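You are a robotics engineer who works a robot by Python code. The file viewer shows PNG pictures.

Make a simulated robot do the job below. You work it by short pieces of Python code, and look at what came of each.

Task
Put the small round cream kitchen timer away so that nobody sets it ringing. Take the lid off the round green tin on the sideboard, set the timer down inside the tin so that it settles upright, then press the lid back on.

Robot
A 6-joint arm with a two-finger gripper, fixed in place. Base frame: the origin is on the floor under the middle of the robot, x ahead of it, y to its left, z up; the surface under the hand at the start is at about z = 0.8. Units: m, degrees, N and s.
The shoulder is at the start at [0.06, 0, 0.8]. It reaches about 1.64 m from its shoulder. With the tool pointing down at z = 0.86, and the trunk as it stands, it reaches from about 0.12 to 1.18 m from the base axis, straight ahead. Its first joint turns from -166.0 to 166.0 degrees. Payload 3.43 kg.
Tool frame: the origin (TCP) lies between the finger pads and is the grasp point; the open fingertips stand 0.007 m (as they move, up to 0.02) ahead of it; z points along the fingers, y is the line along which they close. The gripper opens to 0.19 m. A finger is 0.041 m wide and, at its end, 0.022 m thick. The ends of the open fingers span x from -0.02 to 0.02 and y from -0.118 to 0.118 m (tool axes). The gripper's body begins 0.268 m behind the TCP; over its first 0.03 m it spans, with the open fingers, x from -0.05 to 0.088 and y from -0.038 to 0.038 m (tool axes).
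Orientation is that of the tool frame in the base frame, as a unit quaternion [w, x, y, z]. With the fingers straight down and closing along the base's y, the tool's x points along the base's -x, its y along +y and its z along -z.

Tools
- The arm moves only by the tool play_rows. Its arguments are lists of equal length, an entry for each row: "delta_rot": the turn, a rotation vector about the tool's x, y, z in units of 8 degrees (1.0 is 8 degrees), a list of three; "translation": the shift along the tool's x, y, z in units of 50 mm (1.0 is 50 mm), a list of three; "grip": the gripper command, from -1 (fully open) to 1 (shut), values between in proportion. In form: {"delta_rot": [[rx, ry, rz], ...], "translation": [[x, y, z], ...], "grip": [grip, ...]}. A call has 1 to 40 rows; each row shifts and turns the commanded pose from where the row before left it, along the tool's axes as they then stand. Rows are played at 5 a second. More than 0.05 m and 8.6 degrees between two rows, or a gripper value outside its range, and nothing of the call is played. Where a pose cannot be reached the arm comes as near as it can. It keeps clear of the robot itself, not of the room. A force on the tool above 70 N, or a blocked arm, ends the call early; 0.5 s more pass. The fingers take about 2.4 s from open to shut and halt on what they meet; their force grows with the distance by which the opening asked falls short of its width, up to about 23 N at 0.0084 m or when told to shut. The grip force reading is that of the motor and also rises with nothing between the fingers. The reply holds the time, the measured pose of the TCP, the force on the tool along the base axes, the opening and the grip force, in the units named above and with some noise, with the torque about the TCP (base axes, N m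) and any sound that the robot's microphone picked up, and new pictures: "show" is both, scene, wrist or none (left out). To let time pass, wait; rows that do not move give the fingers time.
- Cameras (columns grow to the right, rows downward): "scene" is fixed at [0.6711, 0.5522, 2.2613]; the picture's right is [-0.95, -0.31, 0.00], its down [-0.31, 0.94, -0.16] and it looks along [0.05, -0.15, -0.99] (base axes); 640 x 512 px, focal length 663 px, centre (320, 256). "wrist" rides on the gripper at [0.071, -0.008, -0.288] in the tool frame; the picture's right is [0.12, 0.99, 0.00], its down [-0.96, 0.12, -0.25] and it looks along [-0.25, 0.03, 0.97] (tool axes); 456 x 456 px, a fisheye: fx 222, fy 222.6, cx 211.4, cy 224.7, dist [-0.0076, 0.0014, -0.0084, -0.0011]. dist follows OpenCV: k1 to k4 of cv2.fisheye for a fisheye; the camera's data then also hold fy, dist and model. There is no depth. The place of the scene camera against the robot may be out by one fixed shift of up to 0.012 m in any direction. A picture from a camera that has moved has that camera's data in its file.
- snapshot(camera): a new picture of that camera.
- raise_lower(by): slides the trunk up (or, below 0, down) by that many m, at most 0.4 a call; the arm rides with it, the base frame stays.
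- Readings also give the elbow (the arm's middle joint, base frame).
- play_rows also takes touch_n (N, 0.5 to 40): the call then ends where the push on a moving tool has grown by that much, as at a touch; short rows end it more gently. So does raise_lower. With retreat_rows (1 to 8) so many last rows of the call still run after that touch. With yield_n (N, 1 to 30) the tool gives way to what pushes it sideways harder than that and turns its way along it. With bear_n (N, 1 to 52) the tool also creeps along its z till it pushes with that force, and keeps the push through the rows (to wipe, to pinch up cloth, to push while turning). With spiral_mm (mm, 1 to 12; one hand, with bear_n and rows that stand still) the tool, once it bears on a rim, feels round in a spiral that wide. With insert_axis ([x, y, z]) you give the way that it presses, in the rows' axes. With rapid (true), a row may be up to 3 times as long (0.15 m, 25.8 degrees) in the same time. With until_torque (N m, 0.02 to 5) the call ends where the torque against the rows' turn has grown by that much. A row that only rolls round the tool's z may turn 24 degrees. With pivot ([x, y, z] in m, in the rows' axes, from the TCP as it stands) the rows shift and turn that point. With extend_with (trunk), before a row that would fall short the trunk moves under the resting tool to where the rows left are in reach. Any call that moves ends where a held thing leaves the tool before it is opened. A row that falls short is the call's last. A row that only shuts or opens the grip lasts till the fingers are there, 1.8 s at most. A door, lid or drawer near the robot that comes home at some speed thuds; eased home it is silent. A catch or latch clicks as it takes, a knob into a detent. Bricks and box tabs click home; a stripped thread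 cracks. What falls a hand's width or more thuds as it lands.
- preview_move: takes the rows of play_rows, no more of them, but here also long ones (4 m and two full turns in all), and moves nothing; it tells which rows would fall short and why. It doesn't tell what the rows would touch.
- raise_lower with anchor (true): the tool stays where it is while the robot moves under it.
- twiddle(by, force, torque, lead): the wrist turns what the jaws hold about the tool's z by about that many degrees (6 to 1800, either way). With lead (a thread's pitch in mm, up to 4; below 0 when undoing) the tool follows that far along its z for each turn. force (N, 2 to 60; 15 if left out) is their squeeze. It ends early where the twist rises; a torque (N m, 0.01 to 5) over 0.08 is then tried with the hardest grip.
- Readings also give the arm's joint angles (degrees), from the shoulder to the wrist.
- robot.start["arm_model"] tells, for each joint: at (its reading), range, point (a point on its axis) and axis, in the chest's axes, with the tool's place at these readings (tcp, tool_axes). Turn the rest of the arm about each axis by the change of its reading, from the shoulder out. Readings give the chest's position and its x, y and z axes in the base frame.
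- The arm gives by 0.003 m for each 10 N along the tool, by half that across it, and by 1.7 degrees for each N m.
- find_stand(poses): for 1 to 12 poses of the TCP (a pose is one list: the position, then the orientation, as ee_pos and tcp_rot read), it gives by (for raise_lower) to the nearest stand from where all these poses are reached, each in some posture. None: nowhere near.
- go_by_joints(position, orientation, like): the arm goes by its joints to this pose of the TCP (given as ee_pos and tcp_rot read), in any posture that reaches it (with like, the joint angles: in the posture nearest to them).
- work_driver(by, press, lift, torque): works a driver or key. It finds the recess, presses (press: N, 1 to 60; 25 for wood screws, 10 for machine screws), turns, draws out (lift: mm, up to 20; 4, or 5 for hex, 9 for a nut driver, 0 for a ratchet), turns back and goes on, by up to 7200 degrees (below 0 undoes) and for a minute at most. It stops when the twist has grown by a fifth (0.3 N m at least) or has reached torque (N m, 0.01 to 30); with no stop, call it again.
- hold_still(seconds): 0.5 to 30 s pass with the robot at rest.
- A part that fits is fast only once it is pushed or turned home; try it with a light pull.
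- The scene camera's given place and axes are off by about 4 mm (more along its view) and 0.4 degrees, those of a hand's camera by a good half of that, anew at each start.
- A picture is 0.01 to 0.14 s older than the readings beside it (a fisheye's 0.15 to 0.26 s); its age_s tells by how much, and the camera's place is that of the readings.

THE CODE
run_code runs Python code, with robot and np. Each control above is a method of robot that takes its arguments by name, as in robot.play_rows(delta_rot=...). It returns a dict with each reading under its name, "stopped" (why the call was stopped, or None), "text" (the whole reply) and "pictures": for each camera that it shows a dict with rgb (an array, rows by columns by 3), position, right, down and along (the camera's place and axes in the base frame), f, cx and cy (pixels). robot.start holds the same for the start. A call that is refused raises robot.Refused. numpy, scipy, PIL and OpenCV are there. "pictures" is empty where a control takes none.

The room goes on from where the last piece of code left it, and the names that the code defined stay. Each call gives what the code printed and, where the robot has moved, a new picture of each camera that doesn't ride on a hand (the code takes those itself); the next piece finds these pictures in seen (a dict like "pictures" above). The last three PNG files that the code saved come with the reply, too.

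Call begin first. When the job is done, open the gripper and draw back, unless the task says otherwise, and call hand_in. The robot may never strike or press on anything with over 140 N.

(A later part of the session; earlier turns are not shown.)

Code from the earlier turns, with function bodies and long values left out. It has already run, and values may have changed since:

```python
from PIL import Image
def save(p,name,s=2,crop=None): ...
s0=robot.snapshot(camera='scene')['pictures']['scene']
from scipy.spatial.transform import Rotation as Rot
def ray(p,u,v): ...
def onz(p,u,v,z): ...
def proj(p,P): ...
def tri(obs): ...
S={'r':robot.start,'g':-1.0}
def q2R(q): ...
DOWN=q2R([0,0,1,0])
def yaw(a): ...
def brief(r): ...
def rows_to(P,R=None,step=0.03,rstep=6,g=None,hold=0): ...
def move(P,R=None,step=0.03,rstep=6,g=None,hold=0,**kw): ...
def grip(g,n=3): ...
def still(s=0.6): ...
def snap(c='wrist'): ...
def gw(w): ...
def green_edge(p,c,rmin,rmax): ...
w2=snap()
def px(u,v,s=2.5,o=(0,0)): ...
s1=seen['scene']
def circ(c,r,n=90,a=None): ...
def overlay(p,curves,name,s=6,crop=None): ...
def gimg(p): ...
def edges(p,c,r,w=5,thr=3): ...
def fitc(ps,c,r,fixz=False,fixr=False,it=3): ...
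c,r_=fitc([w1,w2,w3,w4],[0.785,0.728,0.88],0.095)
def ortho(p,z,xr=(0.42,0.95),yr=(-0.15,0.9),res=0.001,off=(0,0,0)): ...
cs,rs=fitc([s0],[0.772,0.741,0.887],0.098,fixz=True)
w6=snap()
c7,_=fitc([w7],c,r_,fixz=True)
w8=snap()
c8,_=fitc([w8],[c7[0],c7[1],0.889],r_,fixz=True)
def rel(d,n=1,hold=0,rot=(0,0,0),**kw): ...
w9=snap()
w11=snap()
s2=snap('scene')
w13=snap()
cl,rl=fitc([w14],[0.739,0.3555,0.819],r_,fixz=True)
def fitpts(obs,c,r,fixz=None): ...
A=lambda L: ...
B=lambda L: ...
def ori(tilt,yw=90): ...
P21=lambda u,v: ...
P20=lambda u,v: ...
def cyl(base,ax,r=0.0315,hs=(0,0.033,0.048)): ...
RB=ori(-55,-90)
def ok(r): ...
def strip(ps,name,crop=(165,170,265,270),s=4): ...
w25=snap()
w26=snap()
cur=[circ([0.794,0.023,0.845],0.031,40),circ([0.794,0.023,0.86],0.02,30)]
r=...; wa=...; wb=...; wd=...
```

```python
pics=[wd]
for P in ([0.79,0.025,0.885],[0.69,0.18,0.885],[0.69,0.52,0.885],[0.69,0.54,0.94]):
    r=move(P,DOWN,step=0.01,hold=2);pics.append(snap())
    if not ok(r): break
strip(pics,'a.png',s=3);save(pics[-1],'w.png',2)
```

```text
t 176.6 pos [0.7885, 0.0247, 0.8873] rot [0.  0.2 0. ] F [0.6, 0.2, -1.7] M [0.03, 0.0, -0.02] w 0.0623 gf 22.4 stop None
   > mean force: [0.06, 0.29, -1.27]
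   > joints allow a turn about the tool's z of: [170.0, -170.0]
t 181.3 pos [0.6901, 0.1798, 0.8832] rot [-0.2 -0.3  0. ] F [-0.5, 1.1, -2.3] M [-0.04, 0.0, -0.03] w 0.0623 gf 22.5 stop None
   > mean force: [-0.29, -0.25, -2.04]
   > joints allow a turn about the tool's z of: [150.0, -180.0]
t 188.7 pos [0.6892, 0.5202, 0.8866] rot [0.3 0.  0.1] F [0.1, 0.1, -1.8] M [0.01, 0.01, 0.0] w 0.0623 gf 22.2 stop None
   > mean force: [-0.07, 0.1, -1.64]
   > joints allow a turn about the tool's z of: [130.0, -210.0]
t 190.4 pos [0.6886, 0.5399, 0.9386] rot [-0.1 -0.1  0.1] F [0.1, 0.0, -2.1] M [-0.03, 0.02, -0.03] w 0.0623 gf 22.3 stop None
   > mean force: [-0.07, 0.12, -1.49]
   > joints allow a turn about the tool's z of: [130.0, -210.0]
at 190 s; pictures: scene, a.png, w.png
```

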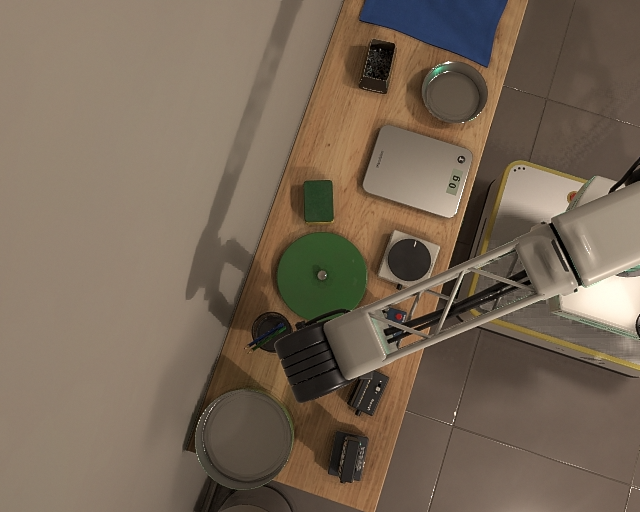

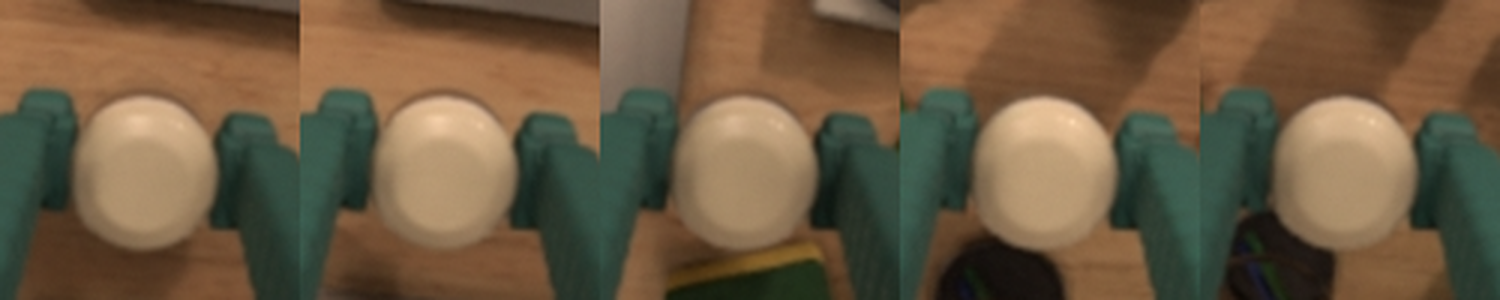

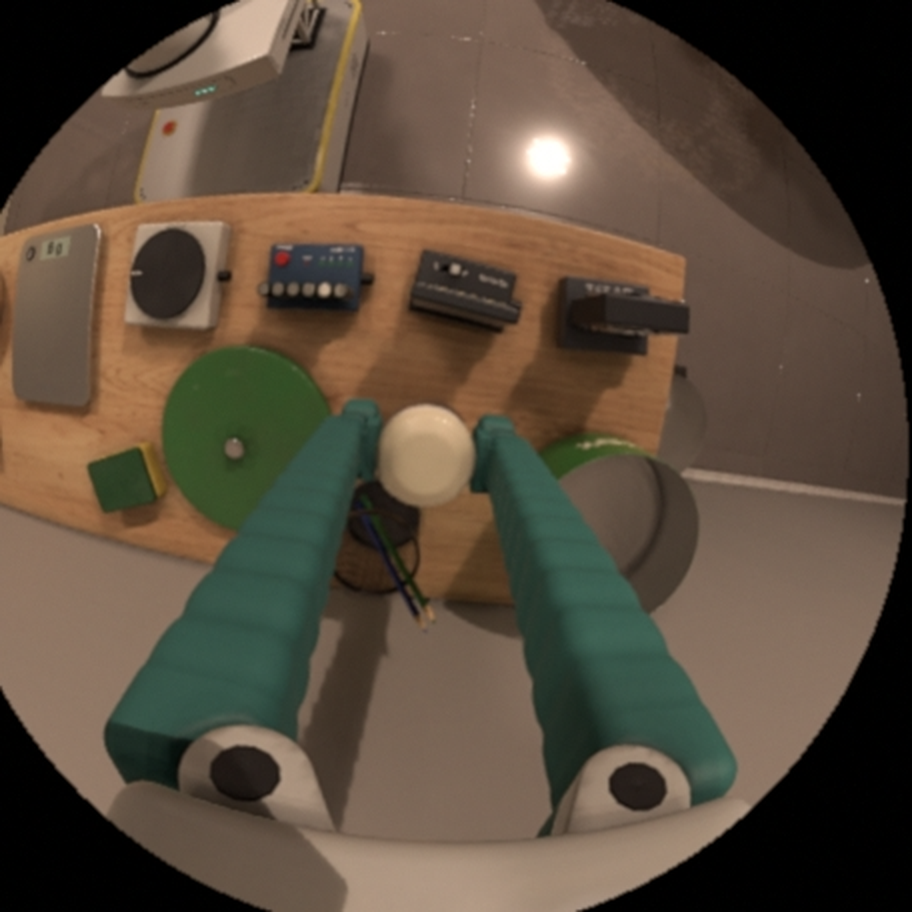

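```python
for P in ([0.71,0.66,0.938],[0.783,0.727,0.935]):
    r=move(P,DOWN,step=0.01,hold=2)
    if not ok(r): break
wa=snap()
overlay(wa,[circ([0.784,0.729,0.887],0.096)],'b.png',5)
if ok(r):
    r=move([0.783,0.727,0.845],DOWN,step=0.004,hold=2,touch_n=4)
    if ok(r):
        r=move([0.783,0.727,0.818],DOWN,step=0.001,touch_n=3);r=still()
wb=snap();save(wb,'a.png',5,(130,130,300,300))
```

```text
t 193.6 pos [0.7112, 0.6609, 0.9393] rot [0.1 0.  0. ] F [-0.3, -0.2, -1.7] M [0.04, 0.03, 0.0] w 0.0623 gf 22.6 stop None
   > mean force: [0.57, 0.16, -1.37]
   > joints allow a turn about the tool's z of: [120.0, -210.0]
t 196.2 pos [0.7834, 0.7262, 0.9342] rot [0.1 0.  0. ] F [0.0, 1.0, -2.4] M [0.0, 0.0, 0.0] w 0.0623 gf 22.4 stop None
   > mean force: [0.52, 0.06, -1.5]
   > joints allow a turn about the tool's z of: [120.0, -210.0]
t 201.3 pos [0.7827, 0.7258, 0.8446] rot [0. 0. 0.] F [0.6, 0.8, -2.0] M [0.01, 0.04, 0.03] w 0.0623 gf 22.3 stop None
   > mean force: [-0.17, 0.02, -2.07]
   > joints allow a turn about the tool's z of: [120.0, -210.0]
t 205.7 pos [0.7822, 0.7253, 0.8284] rot [0.1 0.  0. ] F [-0.3, -0.2, -1.2] M [0.0, -0.01, 0.02] w 0.0623 gf 22.9 stop stopped in row 19: the force on the tool changed by as much as was asked; the commanded pose now lies on the row's line, as far along as the tool got
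   > joints allow a turn about the tool's z of: [120.0, -210.0]
   > stopped in row 19: the force on the tool changed by as much as was asked; the commanded pose now lies on the row's line, as far along as the tool got
t 206.3 pos [0.7822, 0.7253, 0.8284] rot [0.1 0.  0. ] F [0.4, 0.3, -0.7] M [0.02, -0.02, -0.03] w 0.0623 gf 22.6 stop None
   > mean force: [-0.66, 0.28, -1.3]
at 206 s; pictures: scene, b.png, a.png
```

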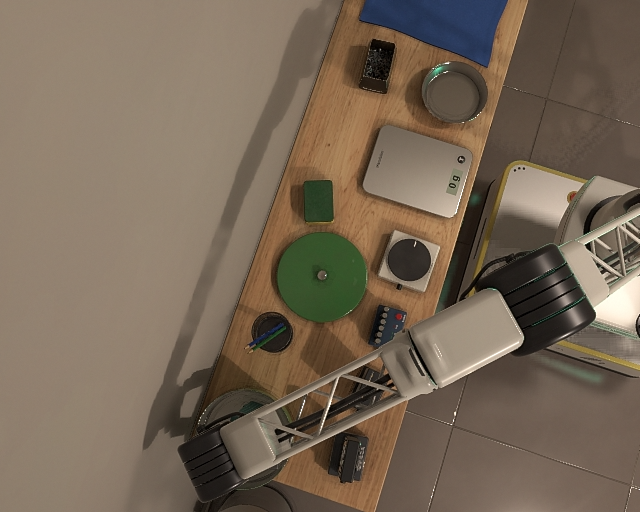

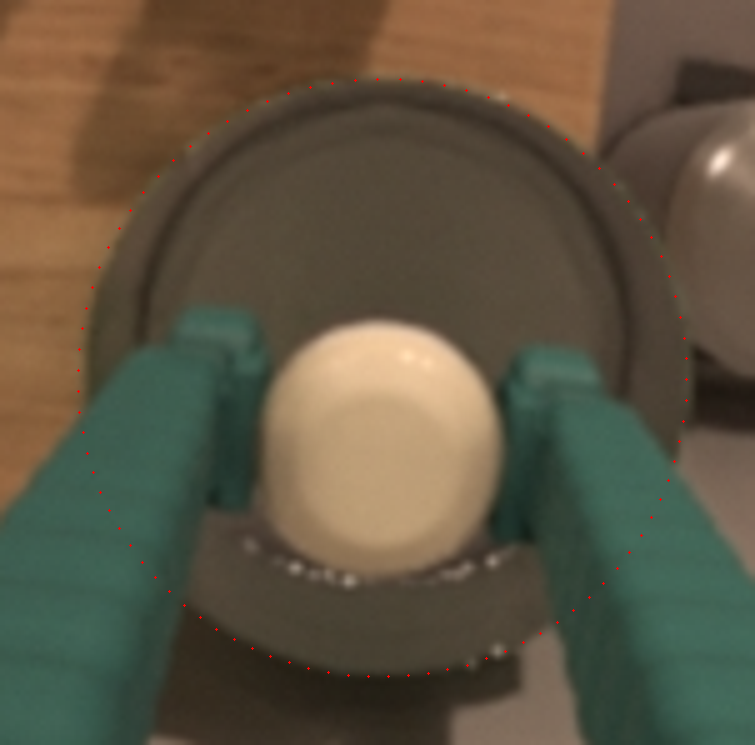

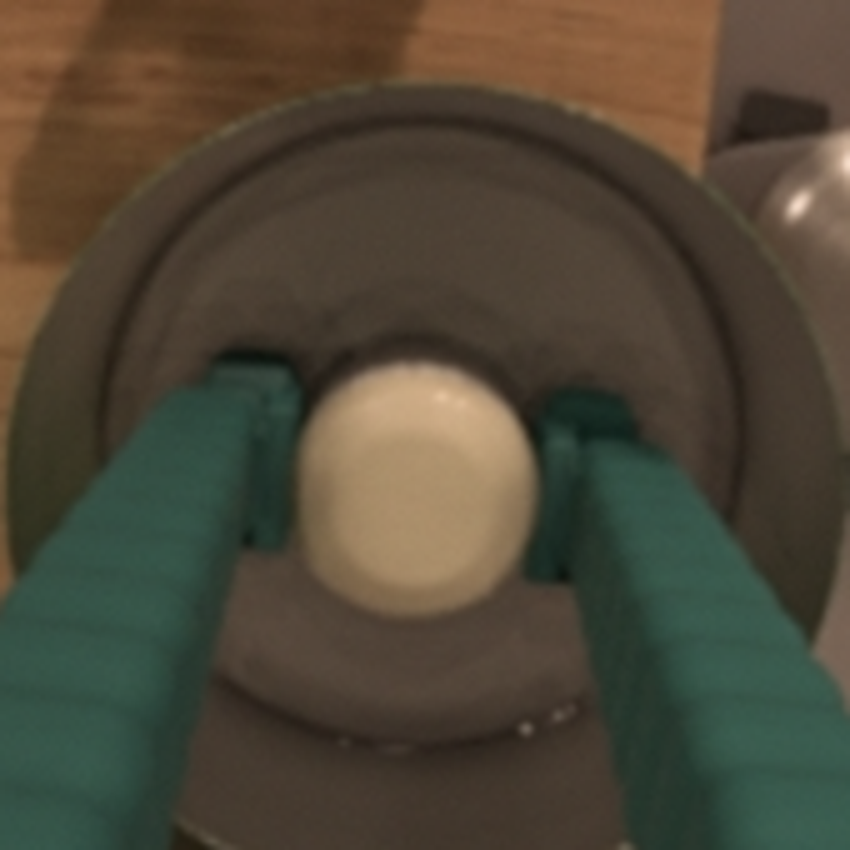

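```python
for i in range(8):
    r=rel([0,0,-0.0005],1,hold=3)
    if r['mean force'][2]>-0.5: break
if r['mean force'][2]>-0.5:
    grip(gw(0.067),3);grip(gw(0.08),3);still()
    p=np.array(S['r']['ee_pos'])
    move([p[0],p[1],0.89],DOWN,step=0.005,touch_n=5)
    move([0.783,0.728,0.96],DOWN,step=0.012,hold=1)
    grip(gw(0.19),4);still()
    w27=snap();save(w27,'a.png',6,(130,130,300,300))
```

```text
t 207.1 pos [0.7822, 0.7253, 0.8284] rot [0.1 0.  0. ] F [-0.3, -0.3, -0.1] M [-0.03, -0.01, -0.03] w 0.0623 gf 22.6 stop None
   > mean force: [0.06, -0.13, -1.75]
   > joints allow a turn about the tool's z of: [120.0, -210.0]
t 208.0 pos [0.7825, 0.7248, 0.8284] rot [ 0.  -0.1  0. ] F [-0.6, 0.4, 1.6] M [-0.05, -0.05, 0.01] w 0.0623 gf 22.2 stop None
   > mean force: [-0.31, 0.6, 0.94]
   > joints allow a turn about the tool's z of: [120.0, -210.0]
t 209.4 pos [0.7823, 0.726, 0.8269] rot [-0.1  0.5  0. ] F [-0.3, -0.2, 0.3] M [0.0, -0.02, -0.02] w 0.0672 gf 0.2 stop None
   > mean force: [-0.05, 0.18, 0.8]
   > joints allow a turn about the tool's z of: [120.0, -210.0]
t 210.6 pos [0.7833, 0.7247, 0.8261] rot [-0.1  0.5  0. ] F [0.4, -0.3, -0.1] M [0.0, 0.0, -0.01] w 0.0798 gf 0.1 stop None
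   > mean force: [-0.22, -0.05, 0.11]
   > joints allow a turn about the tool's z of: [120.0, -210.0]
t 211.2 pos [0.7833, 0.7247, 0.8261] rot [-0.1  0.5  0. ] F [0.7, 0.2, 0.2] M [0.01, -0.03, 0.0] w 0.0798 gf 0.1 stop None
   > mean force: [-0.08, -0.33, -0.09]
t 214.3 pos [0.7834, 0.7262, 0.8904] rot [ 0.1 -0.1  0.1] F [0.1, 0.3, -0.5] M [-0.02, 0.0, 0.03] w 0.0798 gf 0.1 stop None
   > joints allow a turn about the tool's z of: [120.0, -210.0]
t 216.1 pos [0.7835, 0.7269, 0.9612] rot [-0.1 -0.2 -0.3] F [-0.4, 0.1, 0.1] M [0.01, -0.03, 0.0] w 0.0798 gf 0.1 stop None
   > joints allow a turn about the tool's z of: [120.0, -210.0]
t 218.7 pos [0.7826, 0.726, 0.96] rot [-0.2 -0.2 -0.3] F [-0.6, -0.1, 0.3] M [0.02, 0.02, 0.02] w 0.1898 gf 0.0 stop None
   > mean force: [-0.04, -0.05, -0.06]
   > joints allow a turn about the tool's z of: [120.0, -210.0]
t 219.3 pos [0.7826, 0.726, 0.96] rot [-0.2 -0.2 -0.3] F [-0.1, 0.6, -0.7] M [-0.03, -0.01, 0.02] w 0.1898 gf 0.0 stop None
   > mean force: [0.21, 0.12, 0.09]
at 219 s; pictures: scene, a.png
```

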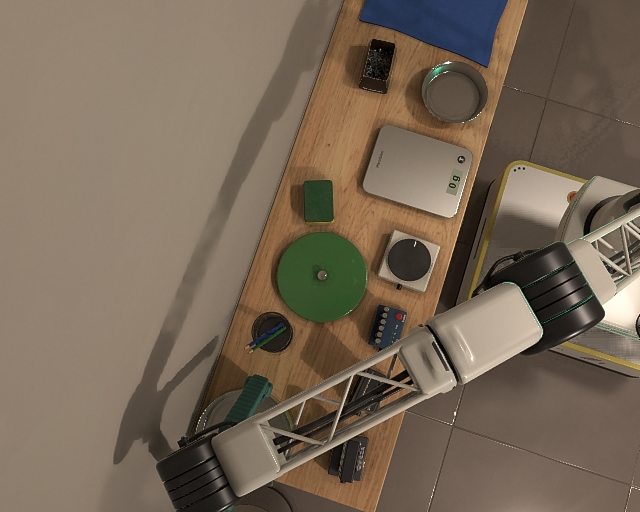

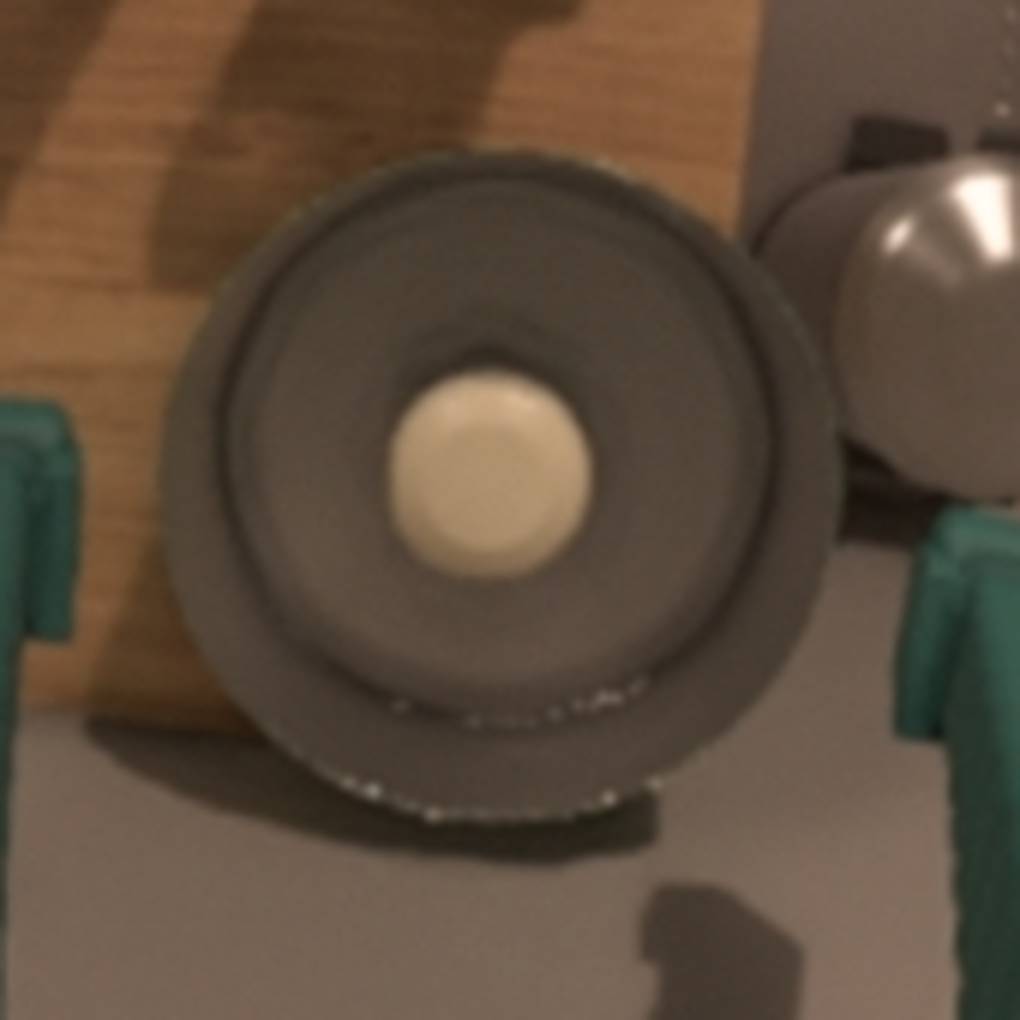

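```python
Q=lambda L:[(w27,*px(u,v,6,(130,130))) for u,v in L]
rim=fitpts(Q([(500,148),(605,165),(300,207),(200,320),(163,430),(165,530),(200,625),(280,735),(372,792),(432,815),(520,818),(608,799),(657,783),(780,675),(830,560),(843,470),(820,350),(750,245)]),[0.784,0.729,0.887],0.096,fixz=0.887)
overlay(w27,[circ([rim[0],rim[1],0.887],rim[3])],'b.png',6)
move([0.775,0.72,1.03],DOWN,step=0.02,g=gw(0.04),hold=4)
move([0.74,0.357,1.03],DOWN,step=0.03)
move([0.739,0.357,0.88],DOWN,step=0.015,hold=2);still()
w28=snap();cl2,_=fitc([w28],cl,rl,fixz=True)
s4=snap('scene')
a=Image.fromarray(np.hstack([np.asarray(p['rgb'])[380:500,185:305] for p in (s0,s2,s4)]).astype(np.uint8));a.resize((a.width*4,a.height*4),Image.LANCZOS).save('s.png')
overlay(w28,[circ(cl2,rl)],'a.png',5)
```

```text
[0.7831 0.7298 2.2806 0.0963] 0.0018287425645282102
t 221.4 pos [0.7731, 0.7212, 1.0301] rot [ 0.2 -0.1  0.2] F [0.0, -0.3, 0.0] M [0.02, 0.0, 0.02] w 0.0437 gf 0.0 stop None
   > mean force: [-0.07, -0.04, -0.04]
   > joints allow a turn about the tool's z of: [120.0, -210.0]
t 224.5 pos [0.74, 0.3555, 1.031] rot [ 0.   0.  -0.2] F [0.2, 0.2, -0.1] M [0.01, 0.02, -0.04] w 0.0399 gf 0.2 stop None
   > joints allow a turn about the tool's z of: [140.0, -200.0]
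t 227.1 pos [0.7388, 0.3576, 0.8795] rot [-0.3  0.2  0.2] F [0.0, 0.3, -0.3] M [-0.02, -0.02, 0.0] w 0.0399 gf 0.1 stop None
   > mean force: [-0.25, 0.01, -0.4]
   > joints allow a turn about the tool's z of: [140.0, -200.0]
t 227.7 pos [0.7388, 0.3576, 0.8796] rot [-0.3  0.2  0.2] F [-0.1, -0.3, 0.0] M [-0.02, 0.0, 0.03] w 0.0399 gf 0.1 stop None
   > mean force: [0.29, -0.03, -0.16]
fit [0.7384 0.358  0.819 ] 0.0974 [69] mad 0.00015
at 228 s; pictures: scene, b.png, s.png, a.png
```

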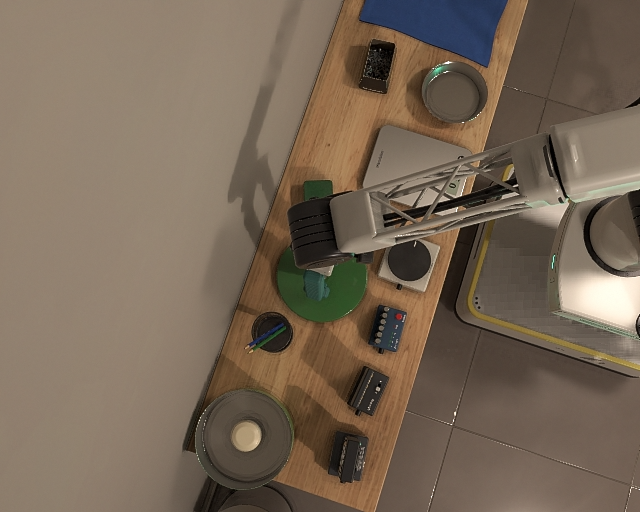

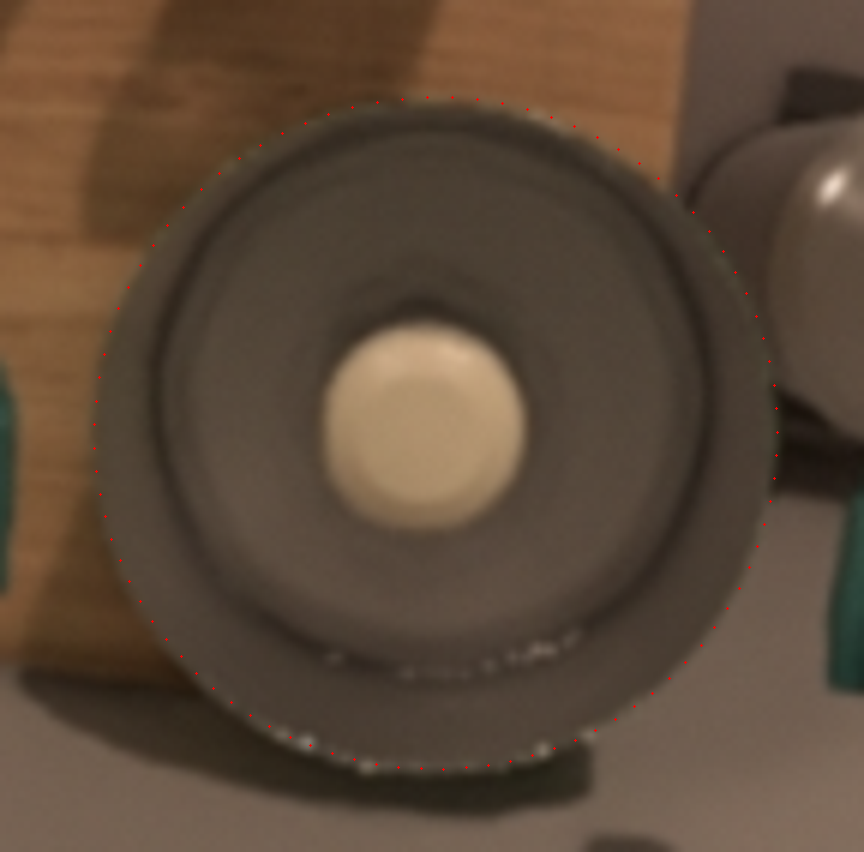

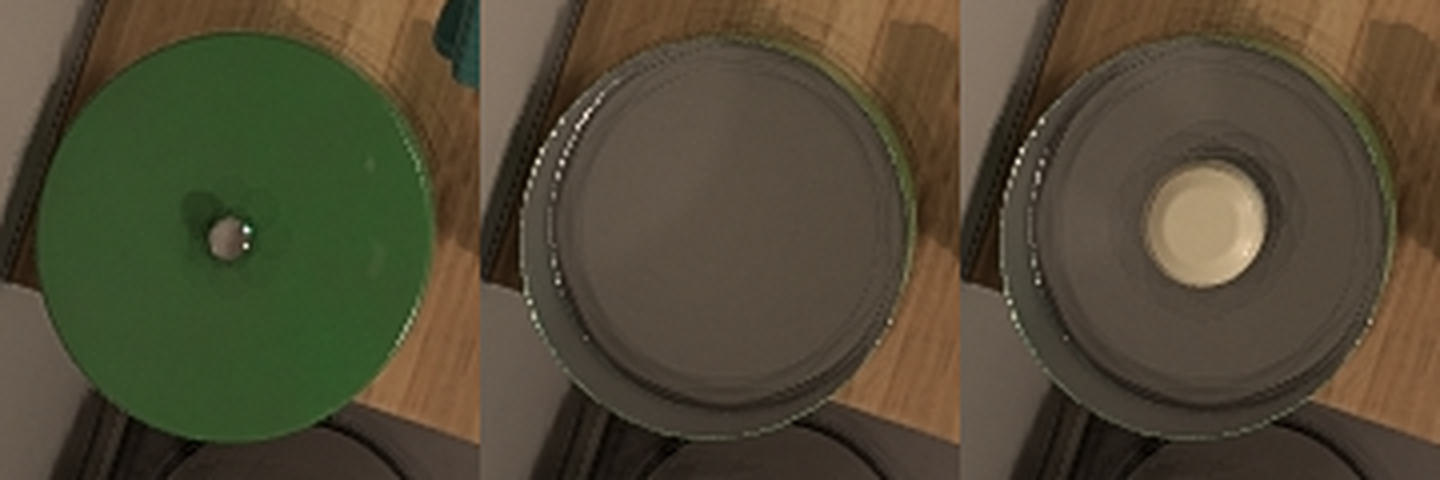

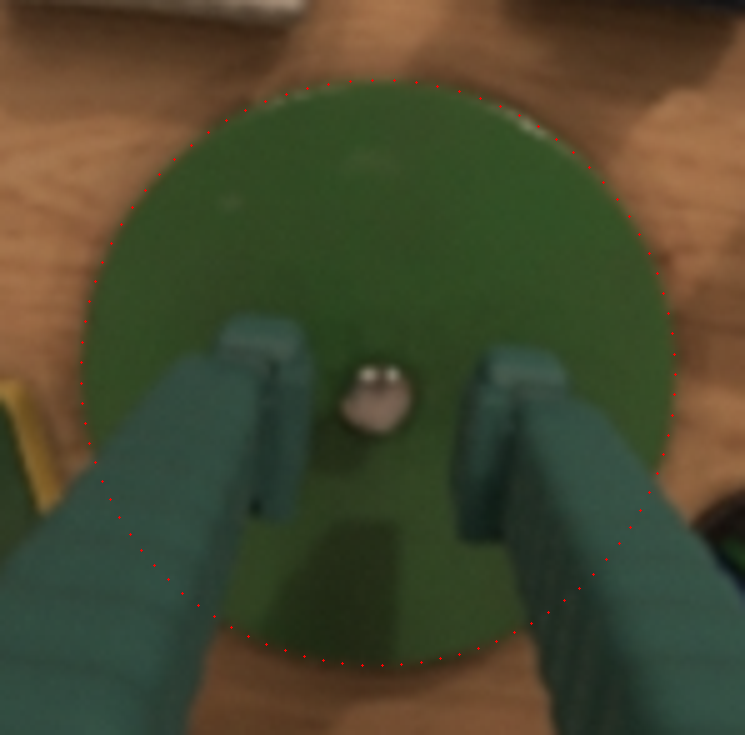

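```python
move([0.7395,0.3565,0.848],DOWN,step=0.008,hold=1)
r=move([0.7395,0.3565,0.833],DOWN,step=0.001,touch_n=2.5);r=still()
p=np.array(r['ee_pos'])
move([0.7395,0.3565,p[2]+0.001],DOWN,hold=2)
grip(gw(0.026),2);grip(1,5);G1=still()
w29=snap()
def lid_in_tool(p,rd):
    q=dict(p);q.update(position=w8['position'],right=w8['right'],down=w8['down'],along=w8['along'])
    return fitc([q],c8,r_,fixz=True)
for p_ in (w8,w9,w11,w13,w29): lid_in_tool(p_,None)
strip([w8,w29],'a.png',(135,140,290,290),5)
```

```text
t 229.2 pos [0.7397, 0.3576, 0.848] rot [ 0.1  0.  -0.3] F [-0.1, -0.2, 1.4] M [-0.02, 0.02, 0.03] w 0.0399 gf 0.1 stop None
   > joints allow a turn about the tool's z of: [140.0, -200.0]
t 232.7 pos [0.7405, 0.3557, 0.8378] rot [ 0.1  0.  -0.1] F [-0.7, -0.4, 0.4] M [-0.03, 0.03, -0.02] w 0.0399 gf 0.4 stop stopped in row 15: the force on the tool changed by as much as was asked; the commanded pose now lies on the row's line, as far along as the tool got
   > joints allow a turn about the tool's z of: [140.0, -200.0]
   > stopped in row 15: the force on the tool changed by as much as was asked; the commanded pose now lies on the row's line, as far along as the tool got
t 233.3 pos [0.7405, 0.3557, 0.8378] rot [ 0.1  0.  -0.1] F [-0.8, 0.3, 0.7] M [-0.01, 0.0, 0.02] w 0.0399 gf 0.1 stop None
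   > mean force: [-0.5, -0.3, 0.42]
t 233.9 pos [0.7395, 0.3559, 0.8391] rot [0.1 0.  0.3] F [1.2, 0.2, 0.1] M [-0.02, 0.0, 0.03] w 0.0399 gf 0.1 stop None
   > mean force: [-0.34, 0.14, 0.25]
   > joints allow a turn about the tool's z of: [140.0, -200.0]
t 234.9 pos [0.7389, 0.3572, 0.8387] rot [0.1 0.  0.3] F [0.6, -0.6, -0.6] M [0.04, 0.0, 0.0] w 0.026 gf 0.0 stop None
   > mean force: [0.02, 0.13, -0.02]
   > joints allow a turn about the tool's z of: [140.0, -200.0]
t 236.5 pos [0.7389, 0.3574, 0.8384] rot [0.1 0.  0.2] F [-0.6, -0.3, 0.1] M [-0.02, 0.02, 0.0] w 0.0211 gf 22.4 stop None
   > mean force: [0.0, -0.32, 0.19]
   > joints allow a turn about the tool's z of: [140.0, -200.0]
t 237.1 pos [0.7389, 0.3573, 0.8384] rot [0.1 0.  0.5] F [-0.3, 0.4, -0.5] M [0.01, 0.01, -0.01] w 0.0211 gf 22.7 stop None
   > mean force: [-0.2, 0.08, -0.21]
fit [0.7825 0.7298 0.889 ] 0.097 [70] mad 0.00023
fit [0.7826 0.7299 0.889 ] 0.0971 [70] mad 0.0002
fit [0.7827 0.7299 0.889 ] 0.0969 [62] mad 0.00018
fit [0.7826 0.7299 0.889 ] 0.0972 [71] mad 0.00013
fit [0.7838 0.7299 0.889 ] 0.0976 [71] mad 0.00015
at 237 s; pictures: scene, a.png
```

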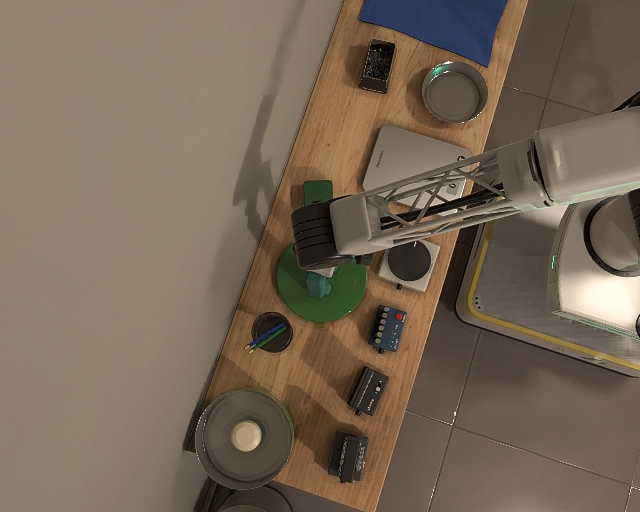

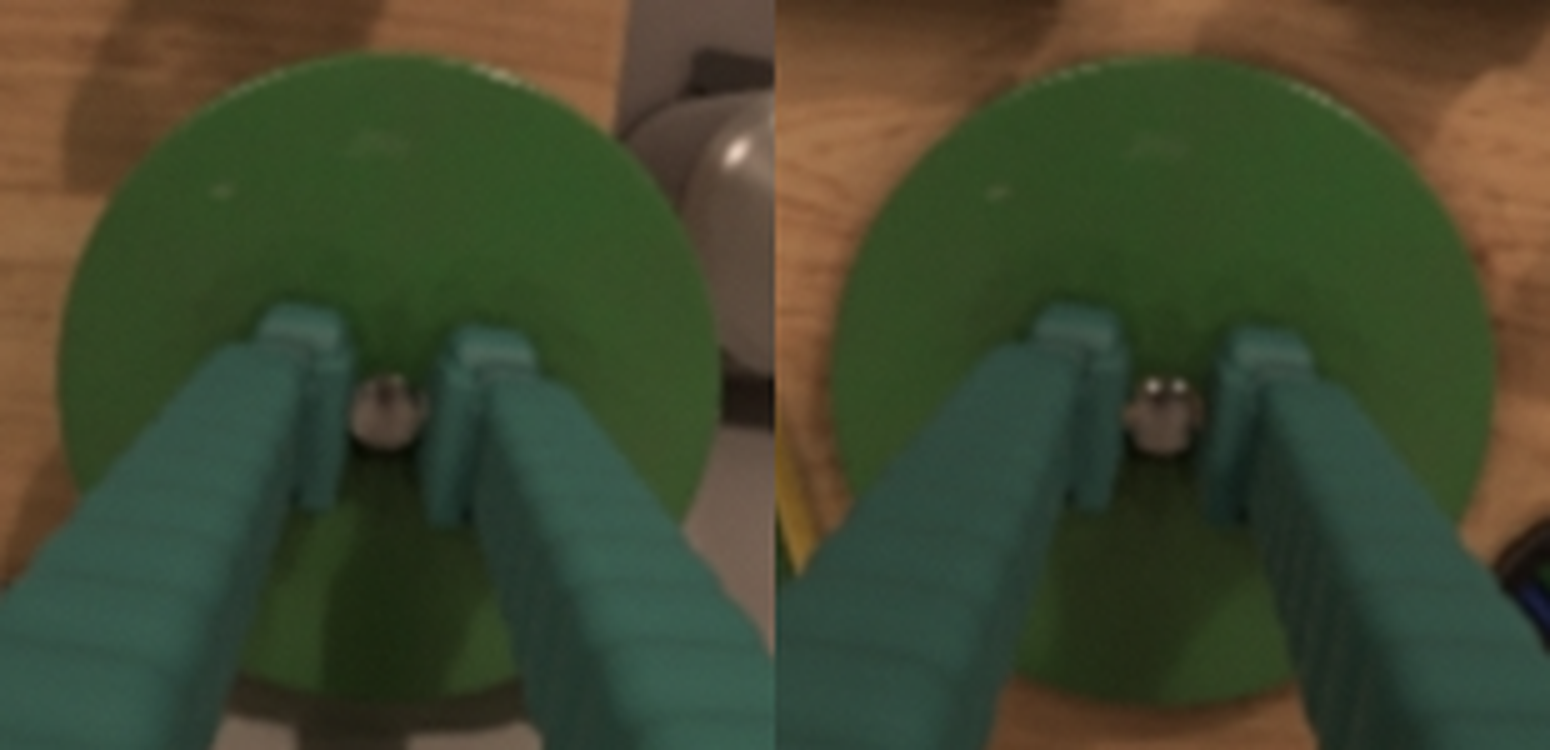

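```python
def okl(r): return r['stopped'] is None and r['width']>0.017
for P,st in (([0.739,0.357,0.86],0.004),([0.739,0.357,1.02],0.01),([0.783,0.728,1.02],0.012),([0.783,0.7283,0.935],0.007)):
    r=move(P,DOWN,step=st,hold=2)
    if not okl(r): break
still()
w30=snap();lid_in_tool(w30,None);save(w30,'w.png',2)
```

```text
t 238.8 pos [0.7399, 0.3566, 0.8596] rot [ 0.1 -0.1 -0.2] F [0.6, 0.4, -1.1] M [0.02, -0.04, -0.01] w 0.0211 gf 22.6 stop None
   > mean force: [0.27, 0.36, -0.69]
   > joints allow a turn about the tool's z of: [140.0, -200.0]
t 242.7 pos [0.7394, 0.3576, 1.02] rot [-0.6  0.2 -0.1] F [0.8, -0.2, -1.1] M [0.01, -0.03, 0.02] w 0.0211 gf 23.0 stop None
   > mean force: [-0.3, -0.22, -0.42]
   > joints allow a turn about the tool's z of: [140.0, -200.0]
t 249.6 pos [0.7826, 0.7285, 1.0221] rot [ 0.3 -0.3 -0.2] F [0.4, -0.1, -1.6] M [0.02, 0.0, 0.01] w 0.0211 gf 23.6 stop None
   > mean force: [-0.13, 0.45, -1.06]
   > joints allow a turn about the tool's z of: [120.0, -210.0]
t 252.7 pos [0.7829, 0.7277, 0.9351] rot [ 0.2 -0.1  0.2] F [1.3, 0.2, -1.3] M [0.03, -0.01, 0.02] w 0.0211 gf 22.5 stop None
   > mean force: [0.17, -0.05, -0.96]
   > joints allow a turn about the tool's z of: [120.0, -210.0]
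t 253.3 pos [0.7829, 0.7277, 0.9352] rot [ 0.2 -0.1  0.2] F [1.0, 0.2, -1.9] M [0.01, -0.01, 0.02] w 0.0211 gf 22.7 stop None
   > mean force: [0.06, 0.02, -1.28]
fit [0.7837 0.73   0.889 ] 0.0974 [70] mad 0.00018
at 253 s; pictures: scene, w.png
```

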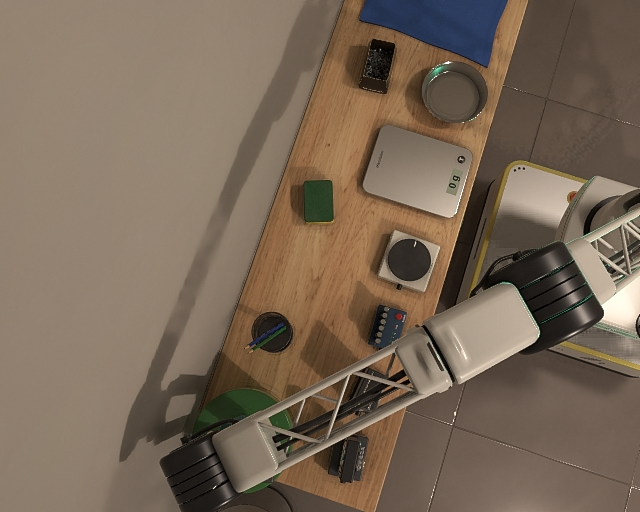

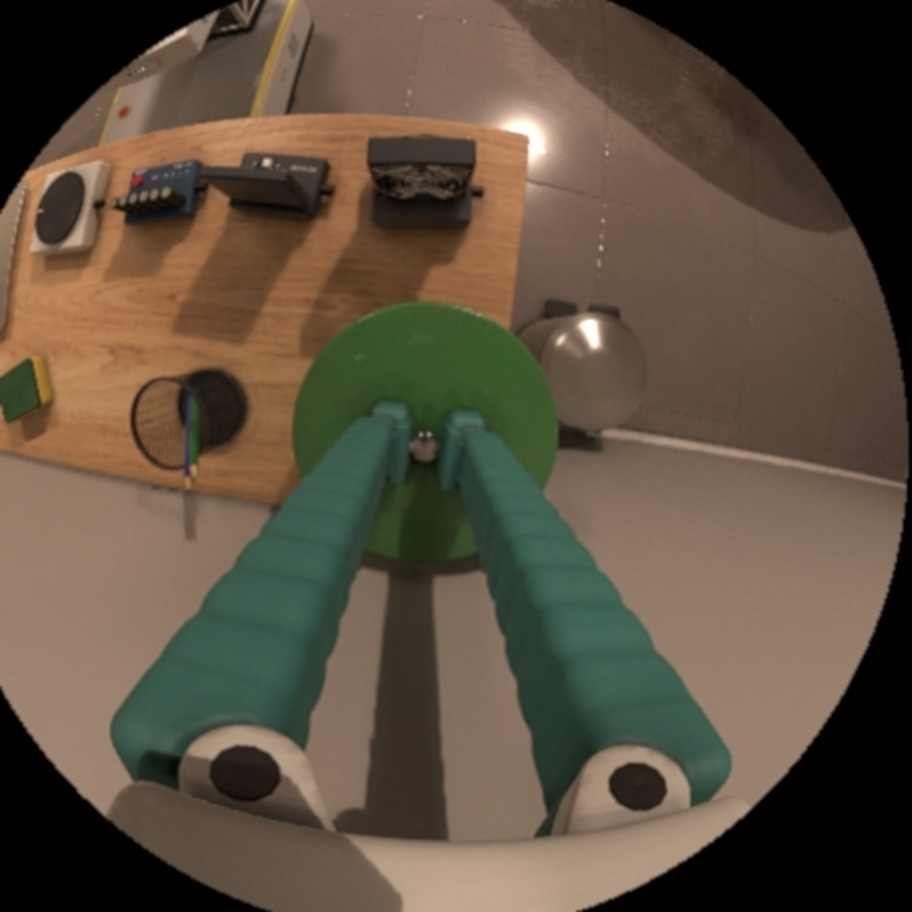

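```python
r=move([0.7828,0.7285,0.927],DOWN,step=0.002,hold=2)
r=move([0.7828,0.7285,0.908],DOWN,step=0.0008,touch_n=4);r=still()
w31=snap();lid_in_tool(w31,None);strip([w8,w31],'a.png',(135,140,290,290),5)
```

```text
t 254.8 pos [0.7832, 0.7287, 0.9274] rot [-0.2  0.6  0.2] F [0.2, -0.2, -1.1] M [0.0, -0.01, 0.02] w 0.0211 gf 22.2 stop None
   > mean force: [-0.21, -0.05, -1.49]
   > joints allow a turn about the tool's z of: [120.0, -210.0]
t 260.6 pos [0.7826, 0.7298, 0.9092] rot [ 0.1 -0.2 -0.2] F [-1.0, -1.5, -1.4] M [0.13, 0.02, 0.01] w 0.0211 gf 22.8 stop stopped in row 25: the force on the tool changed by as much as was asked; the commanded pose now lies on the row's line, as far along as the tool got
   > joints allow a turn about the tool's z of: [120.0, -210.0]
   > heard: snap
   > stopped in row 25: the force on the tool changed by as much as was asked; the commanded pose now lies on the row's line, as far along as the tool got
t 261.1 pos [0.7826, 0.7299, 0.9092] rot [ 0.1 -0.2 -0.2] F [-0.5, -1.9, -2.0] M [0.1, 0.0, 0.0] w 0.0211 gf 22.8 stop None
   > mean force: [-0.84, -1.93, -1.47]
fit [0.7836 0.7298 0.889 ] 0.0973 [70] mad 0.00022
at 261 s; pictures: scene, a.png
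```

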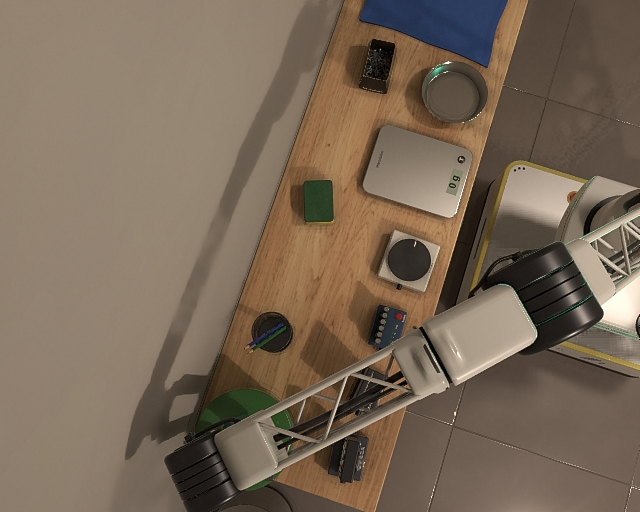

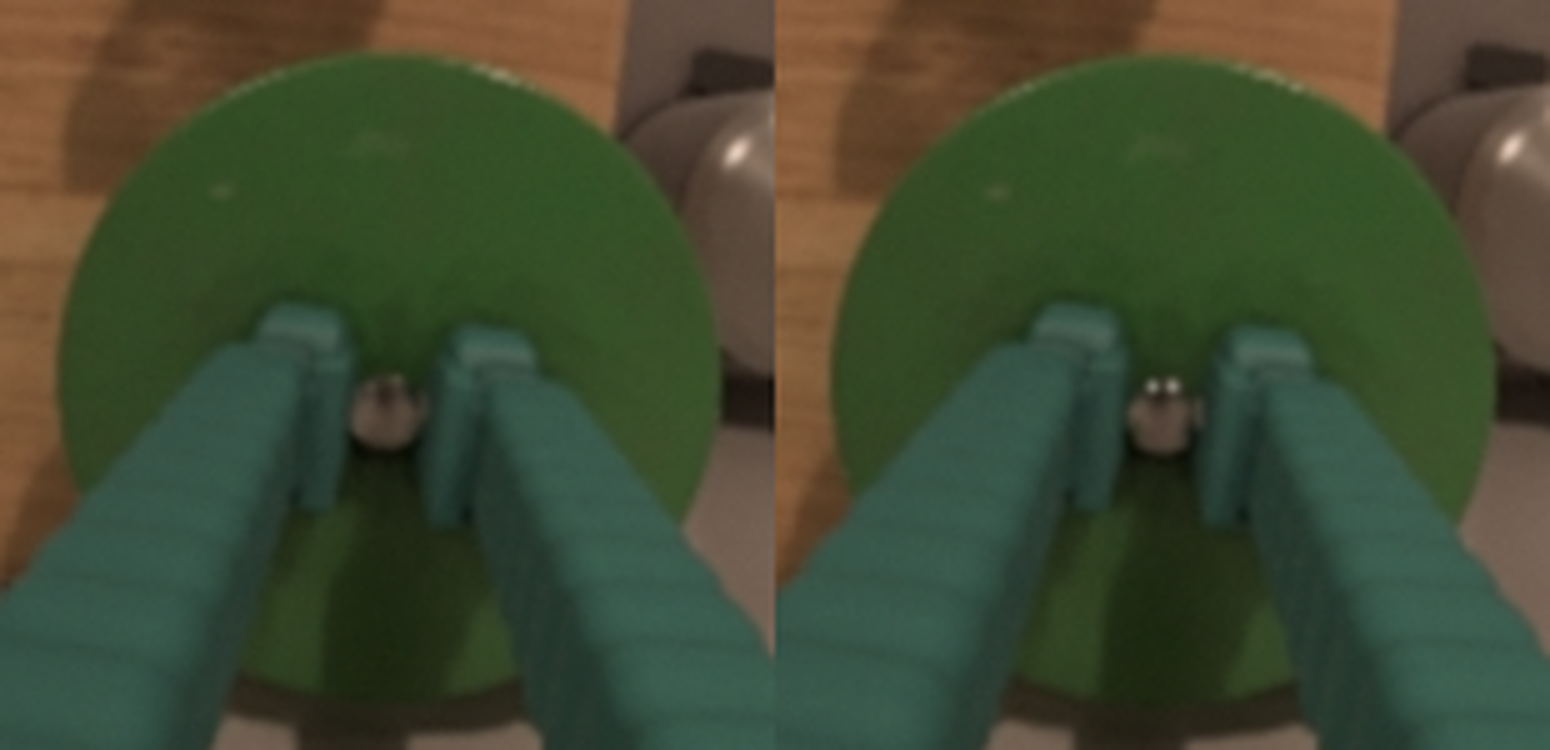

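```python
for i in range(8):
    r=rel([0,0,-0.001],1,hold=3)
    if r['mean force'][2]>11: break
for i in range(8):
    r=rel([0,0,0.001],1,hold=3)
    if r['mean force'][2]<3: break
grip(gw(0.028),3);grip(gw(0.045),3)
p=np.array(S['r']['ee_pos'])
move([p[0],p[1],0.95],DOWN,step=0.006,hold=2);still()
w32=snap();fitc([w32],c7,r_,fixz=True);strip([w6,w32],'a.png',(135,140,290,290),5)
```

```text
t 262.0 pos [0.7826, 0.7299, 0.9092] rot [ 0.1 -0.2 -0.2] F [-0.8, -0.9, 0.5] M [0.03, 0.05, -0.06] w 0.0211 gf 23.0 stop None
   > mean force: [-0.96, -2.47, 0.81]
   > joints allow a turn about the tool's z of: [120.0, -210.0]
t 262.9 pos [0.7826, 0.7299, 0.9092] rot [ 0.1 -0.2 -0.2] F [-0.9, -2.9, 3.3] M [0.06, 0.03, 0.03] w 0.0211 gf 23.3 stop None
   > mean force: [-0.34, -2.0, 3.39]
   > joints allow a turn about the tool's z of: [120.0, -210.0]
t 263.8 pos [0.7826, 0.7299, 0.9092] rot [ 0.1 -0.2 -0.2] F [0.0, -2.4, 5.3] M [0.09, 0.01, 0.03] w 0.0211 gf 22.5 stop None
   > mean force: [-0.86, -2.24, 5.33]
   > joints allow a turn about the tool's z of: [120.0, -210.0]
t 264.7 pos [0.7826, 0.7299, 0.9092] rot [ 0.1 -0.2 -0.2] F [-0.7, -1.6, 6.9] M [0.03, 0.01, -0.03] w 0.0211 gf 22.5 stop None
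   > mean force: [-0.9, -2.38, 7.25]
   > joints allow a turn about the tool's z of: [120.0, -210.0]
t 265.6 pos [0.7826, 0.7299, 0.9092] rot [ 0.1 -0.2 -0.2] F [-0.7, -2.6, 9.6] M [0.1, 0.01, 0.1] w 0.0211 gf 22.8 stop None
   > mean force: [-0.5, -2.03, 9.58]
   > joints allow a turn about the tool's z of: [120.0, -210.0]
t 266.5 pos [0.7826, 0.7299, 0.9092] rot [ 0.1 -0.2 -0.2] F [-0.6, -2.1, 10.6] M [0.08, 0.01, 0.02] w 0.0211 gf 23.1 stop None
   > mean force: [-0.29, -1.74, 11.09]
   > joints allow a turn about the tool's z of: [120.0, -210.0]
t 267.4 pos [0.7827, 0.7299, 0.9092] rot [ 0.2 -0.2 -0.2] F [-0.1, -2.2, 10.2] M [0.04, 0.03, -0.07] w 0.0211 gf 22.0 stop None
   > mean force: [-0.87, -2.16, 11.28]
   > joints allow a turn about the tool's z of: [120.0, -210.0]
t 268.3 pos [0.7827, 0.7299, 0.9092] rot [ 0.2 -0.2 -0.2] F [0.0, -2.9, 8.8] M [0.07, 0.01, -0.03] w 0.0211 gf 23.0 stop None
   > mean force: [-0.77, -1.8, 9.16]
   > joints allow a turn about the tool's z of: [120.0, -210.0]
t 269.2 pos [0.7827, 0.7299, 0.9092] rot [ 0.1 -0.2 -0.2] F [-1.2, -2.5, 5.9] M [0.04, 0.0, 0.08] w 0.0211 gf 23.0 stop None
   > mean force: [-0.66, -2.22, 6.81]
   > joints allow a turn about the tool's z of: [120.0, -210.0]
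t 270.1 pos [0.7827, 0.73, 0.9092] rot [ 0.1 -0.2 -0.2] F [-0.7, -2.0, 5.0] M [0.07, 0.01, -0.01] w 0.0211 gf 22.3 stop None
   > mean force: [-0.57, -1.84, 4.7]
   > joints allow a turn about the tool's z of: [120.0, -210.0]
t 271.0 pos [0.7827, 0.73, 0.9092] rot [ 0.1 -0.2 -0.2] F [-0.4, -2.2, 3.3] M [0.05, -0.02, 0.06] w 0.0211 gf 23.3 stop None
   > mean force: [-0.46, -1.7, 2.67]
   > joints allow a turn about the tool's z of: [120.0, -210.0]
t 272.6 pos [0.7835, 0.7306, 0.9101] rot [ 0.  -0.2 -0.2] F [-0.2, -0.4, -0.1] M [0.01, -0.02, 0.03] w 0.0279 gf 0.0 stop None
   > mean force: [0.0, -1.0, -0.08]
   > joints allow a turn about the tool's z of: [120.0, -210.0]
t 273.8 pos [0.784, 0.7288, 0.9104] rot [ 0.  -0.2 -0.2] F [-0.7, -0.1, -0.2] M [-0.02, -0.02, 0.01] w 0.0445 gf 0.1 stop None
   > mean force: [0.16, 0.18, -0.1]
   > joints allow a turn about the tool's z of: [120.0, -210.0]
t 276.0 pos [0.7837, 0.7287, 0.9491] rot [ 0.  -0.2 -0.2] F [-0.4, 0.7, 0.1] M [-0.02, 0.01, 0.01] w 0.0445 gf 0.1 stop None
   > mean force: [-0.06, -0.1, 0.47]
   > joints allow a turn about the tool's z of: [120.0, -210.0]
t 276.6 pos [0.7836, 0.7287, 0.9491] rot [ 0.  -0.2 -0.2] F [-0.7, 0.3, 0.7] M [-0.01, -0.02, 0.0] w 0.0445 gf 0.0 stop None
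   > mean force: [-0.05, 0.25, 0.17]
fit [0.782  0.7297 0.8873] 0.0979 [69] mad 0.00019
at 277 s; pictures: scene, a.png
```

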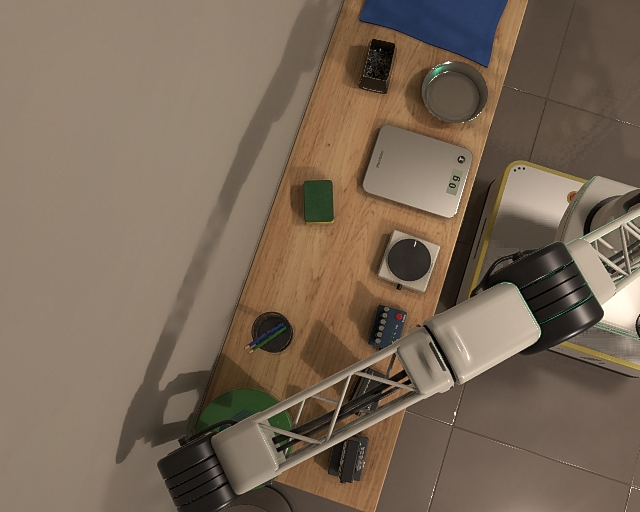

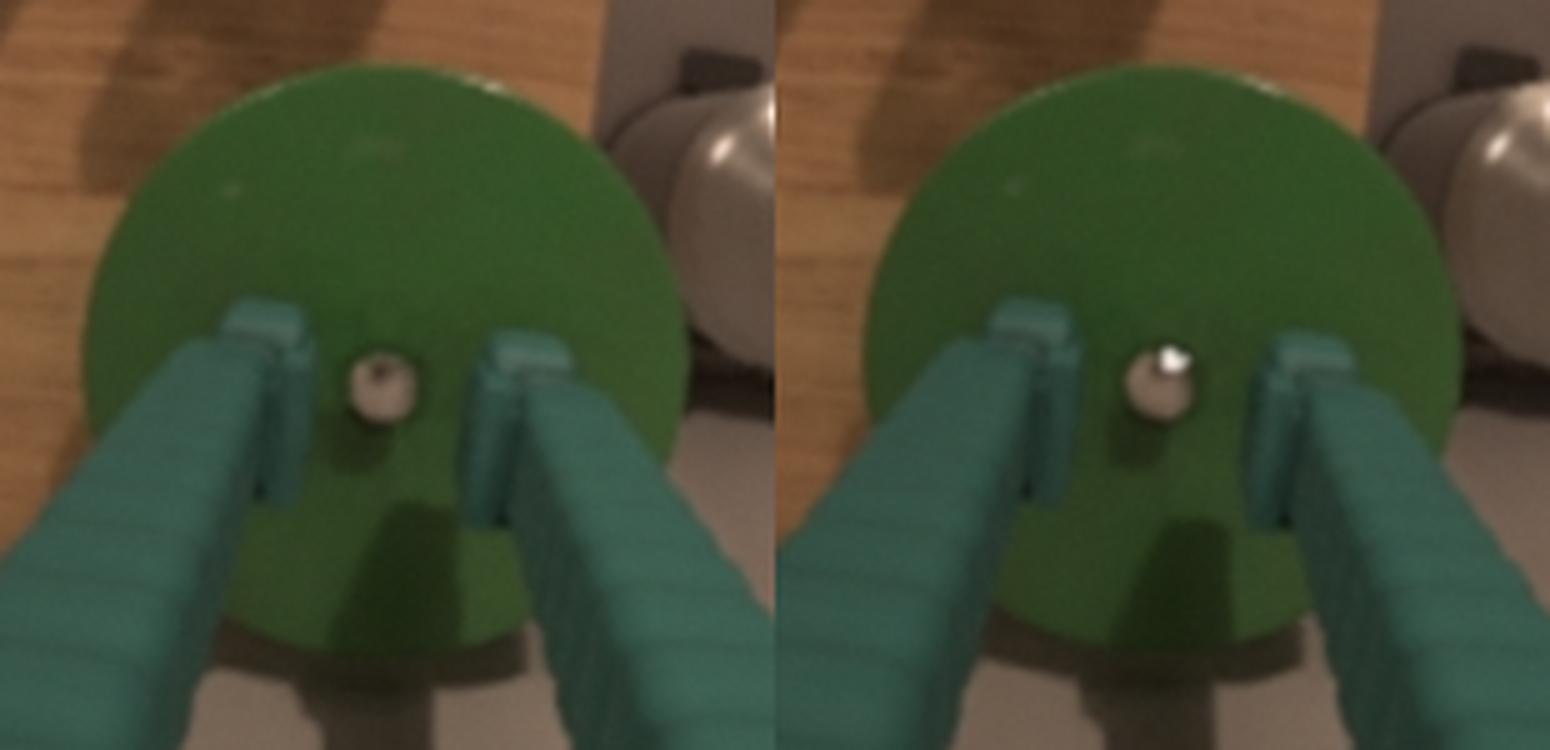

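```python
move([0.76,0.71,1.06],DOWN,step=0.02)
move([0.68,0.52,1.18],Rot.from_euler('x',25,degrees=True)*DOWN,g=-1,hold=6);still(1)
w33=snap();s5=snap('scene')
strip([w2,w33],'a.png',(140,140,280,280),5)
strip([s1,s5],'b.png',(170,0,540,512),2)
fitc([s0],cs,rs,fixz=True);fitc([s5],cs,rs,fixz=True)
```

```text
t 278.3 pos [0.7587, 0.7116, 1.0599] rot [0.1 0.  0.2] F [-0.4, -0.7, -0.1] M [0.05, -0.01, -0.05] w 0.0445 gf 0.1 stop None
   > joints allow a turn about the tool's z of: [120.0, -210.0]
t 281.2 pos [0.6804, 0.5187, 1.1812] rot [24.7  0.  -0.1] F [0.1, -0.3, -0.3] M [0.01, -0.02, 0.03] w 0.1897 gf 0.0 stop None
   > mean force: [-0.36, -0.35, -0.08]
   > joints allow a turn about the tool's z of: [140.0, -190.0]
t 282.2 pos [0.6804, 0.5187, 1.1812] rot [24.7  0.  -0.1] F [-0.8, -0.8, 0.1] M [-0.01, 0.0, -0.03] w 0.1897 gf 0.1 stop None
   > mean force: [0.05, -0.04, -0.15]
fit [0.7716 0.7397 0.887 ] 0.1 [90] mad 0.00031
fit [0.7712 0.7406 0.887 ] 0.0999 [86] mad 0.00032
at 282 s; pictures: scene, a.png, b.png
```

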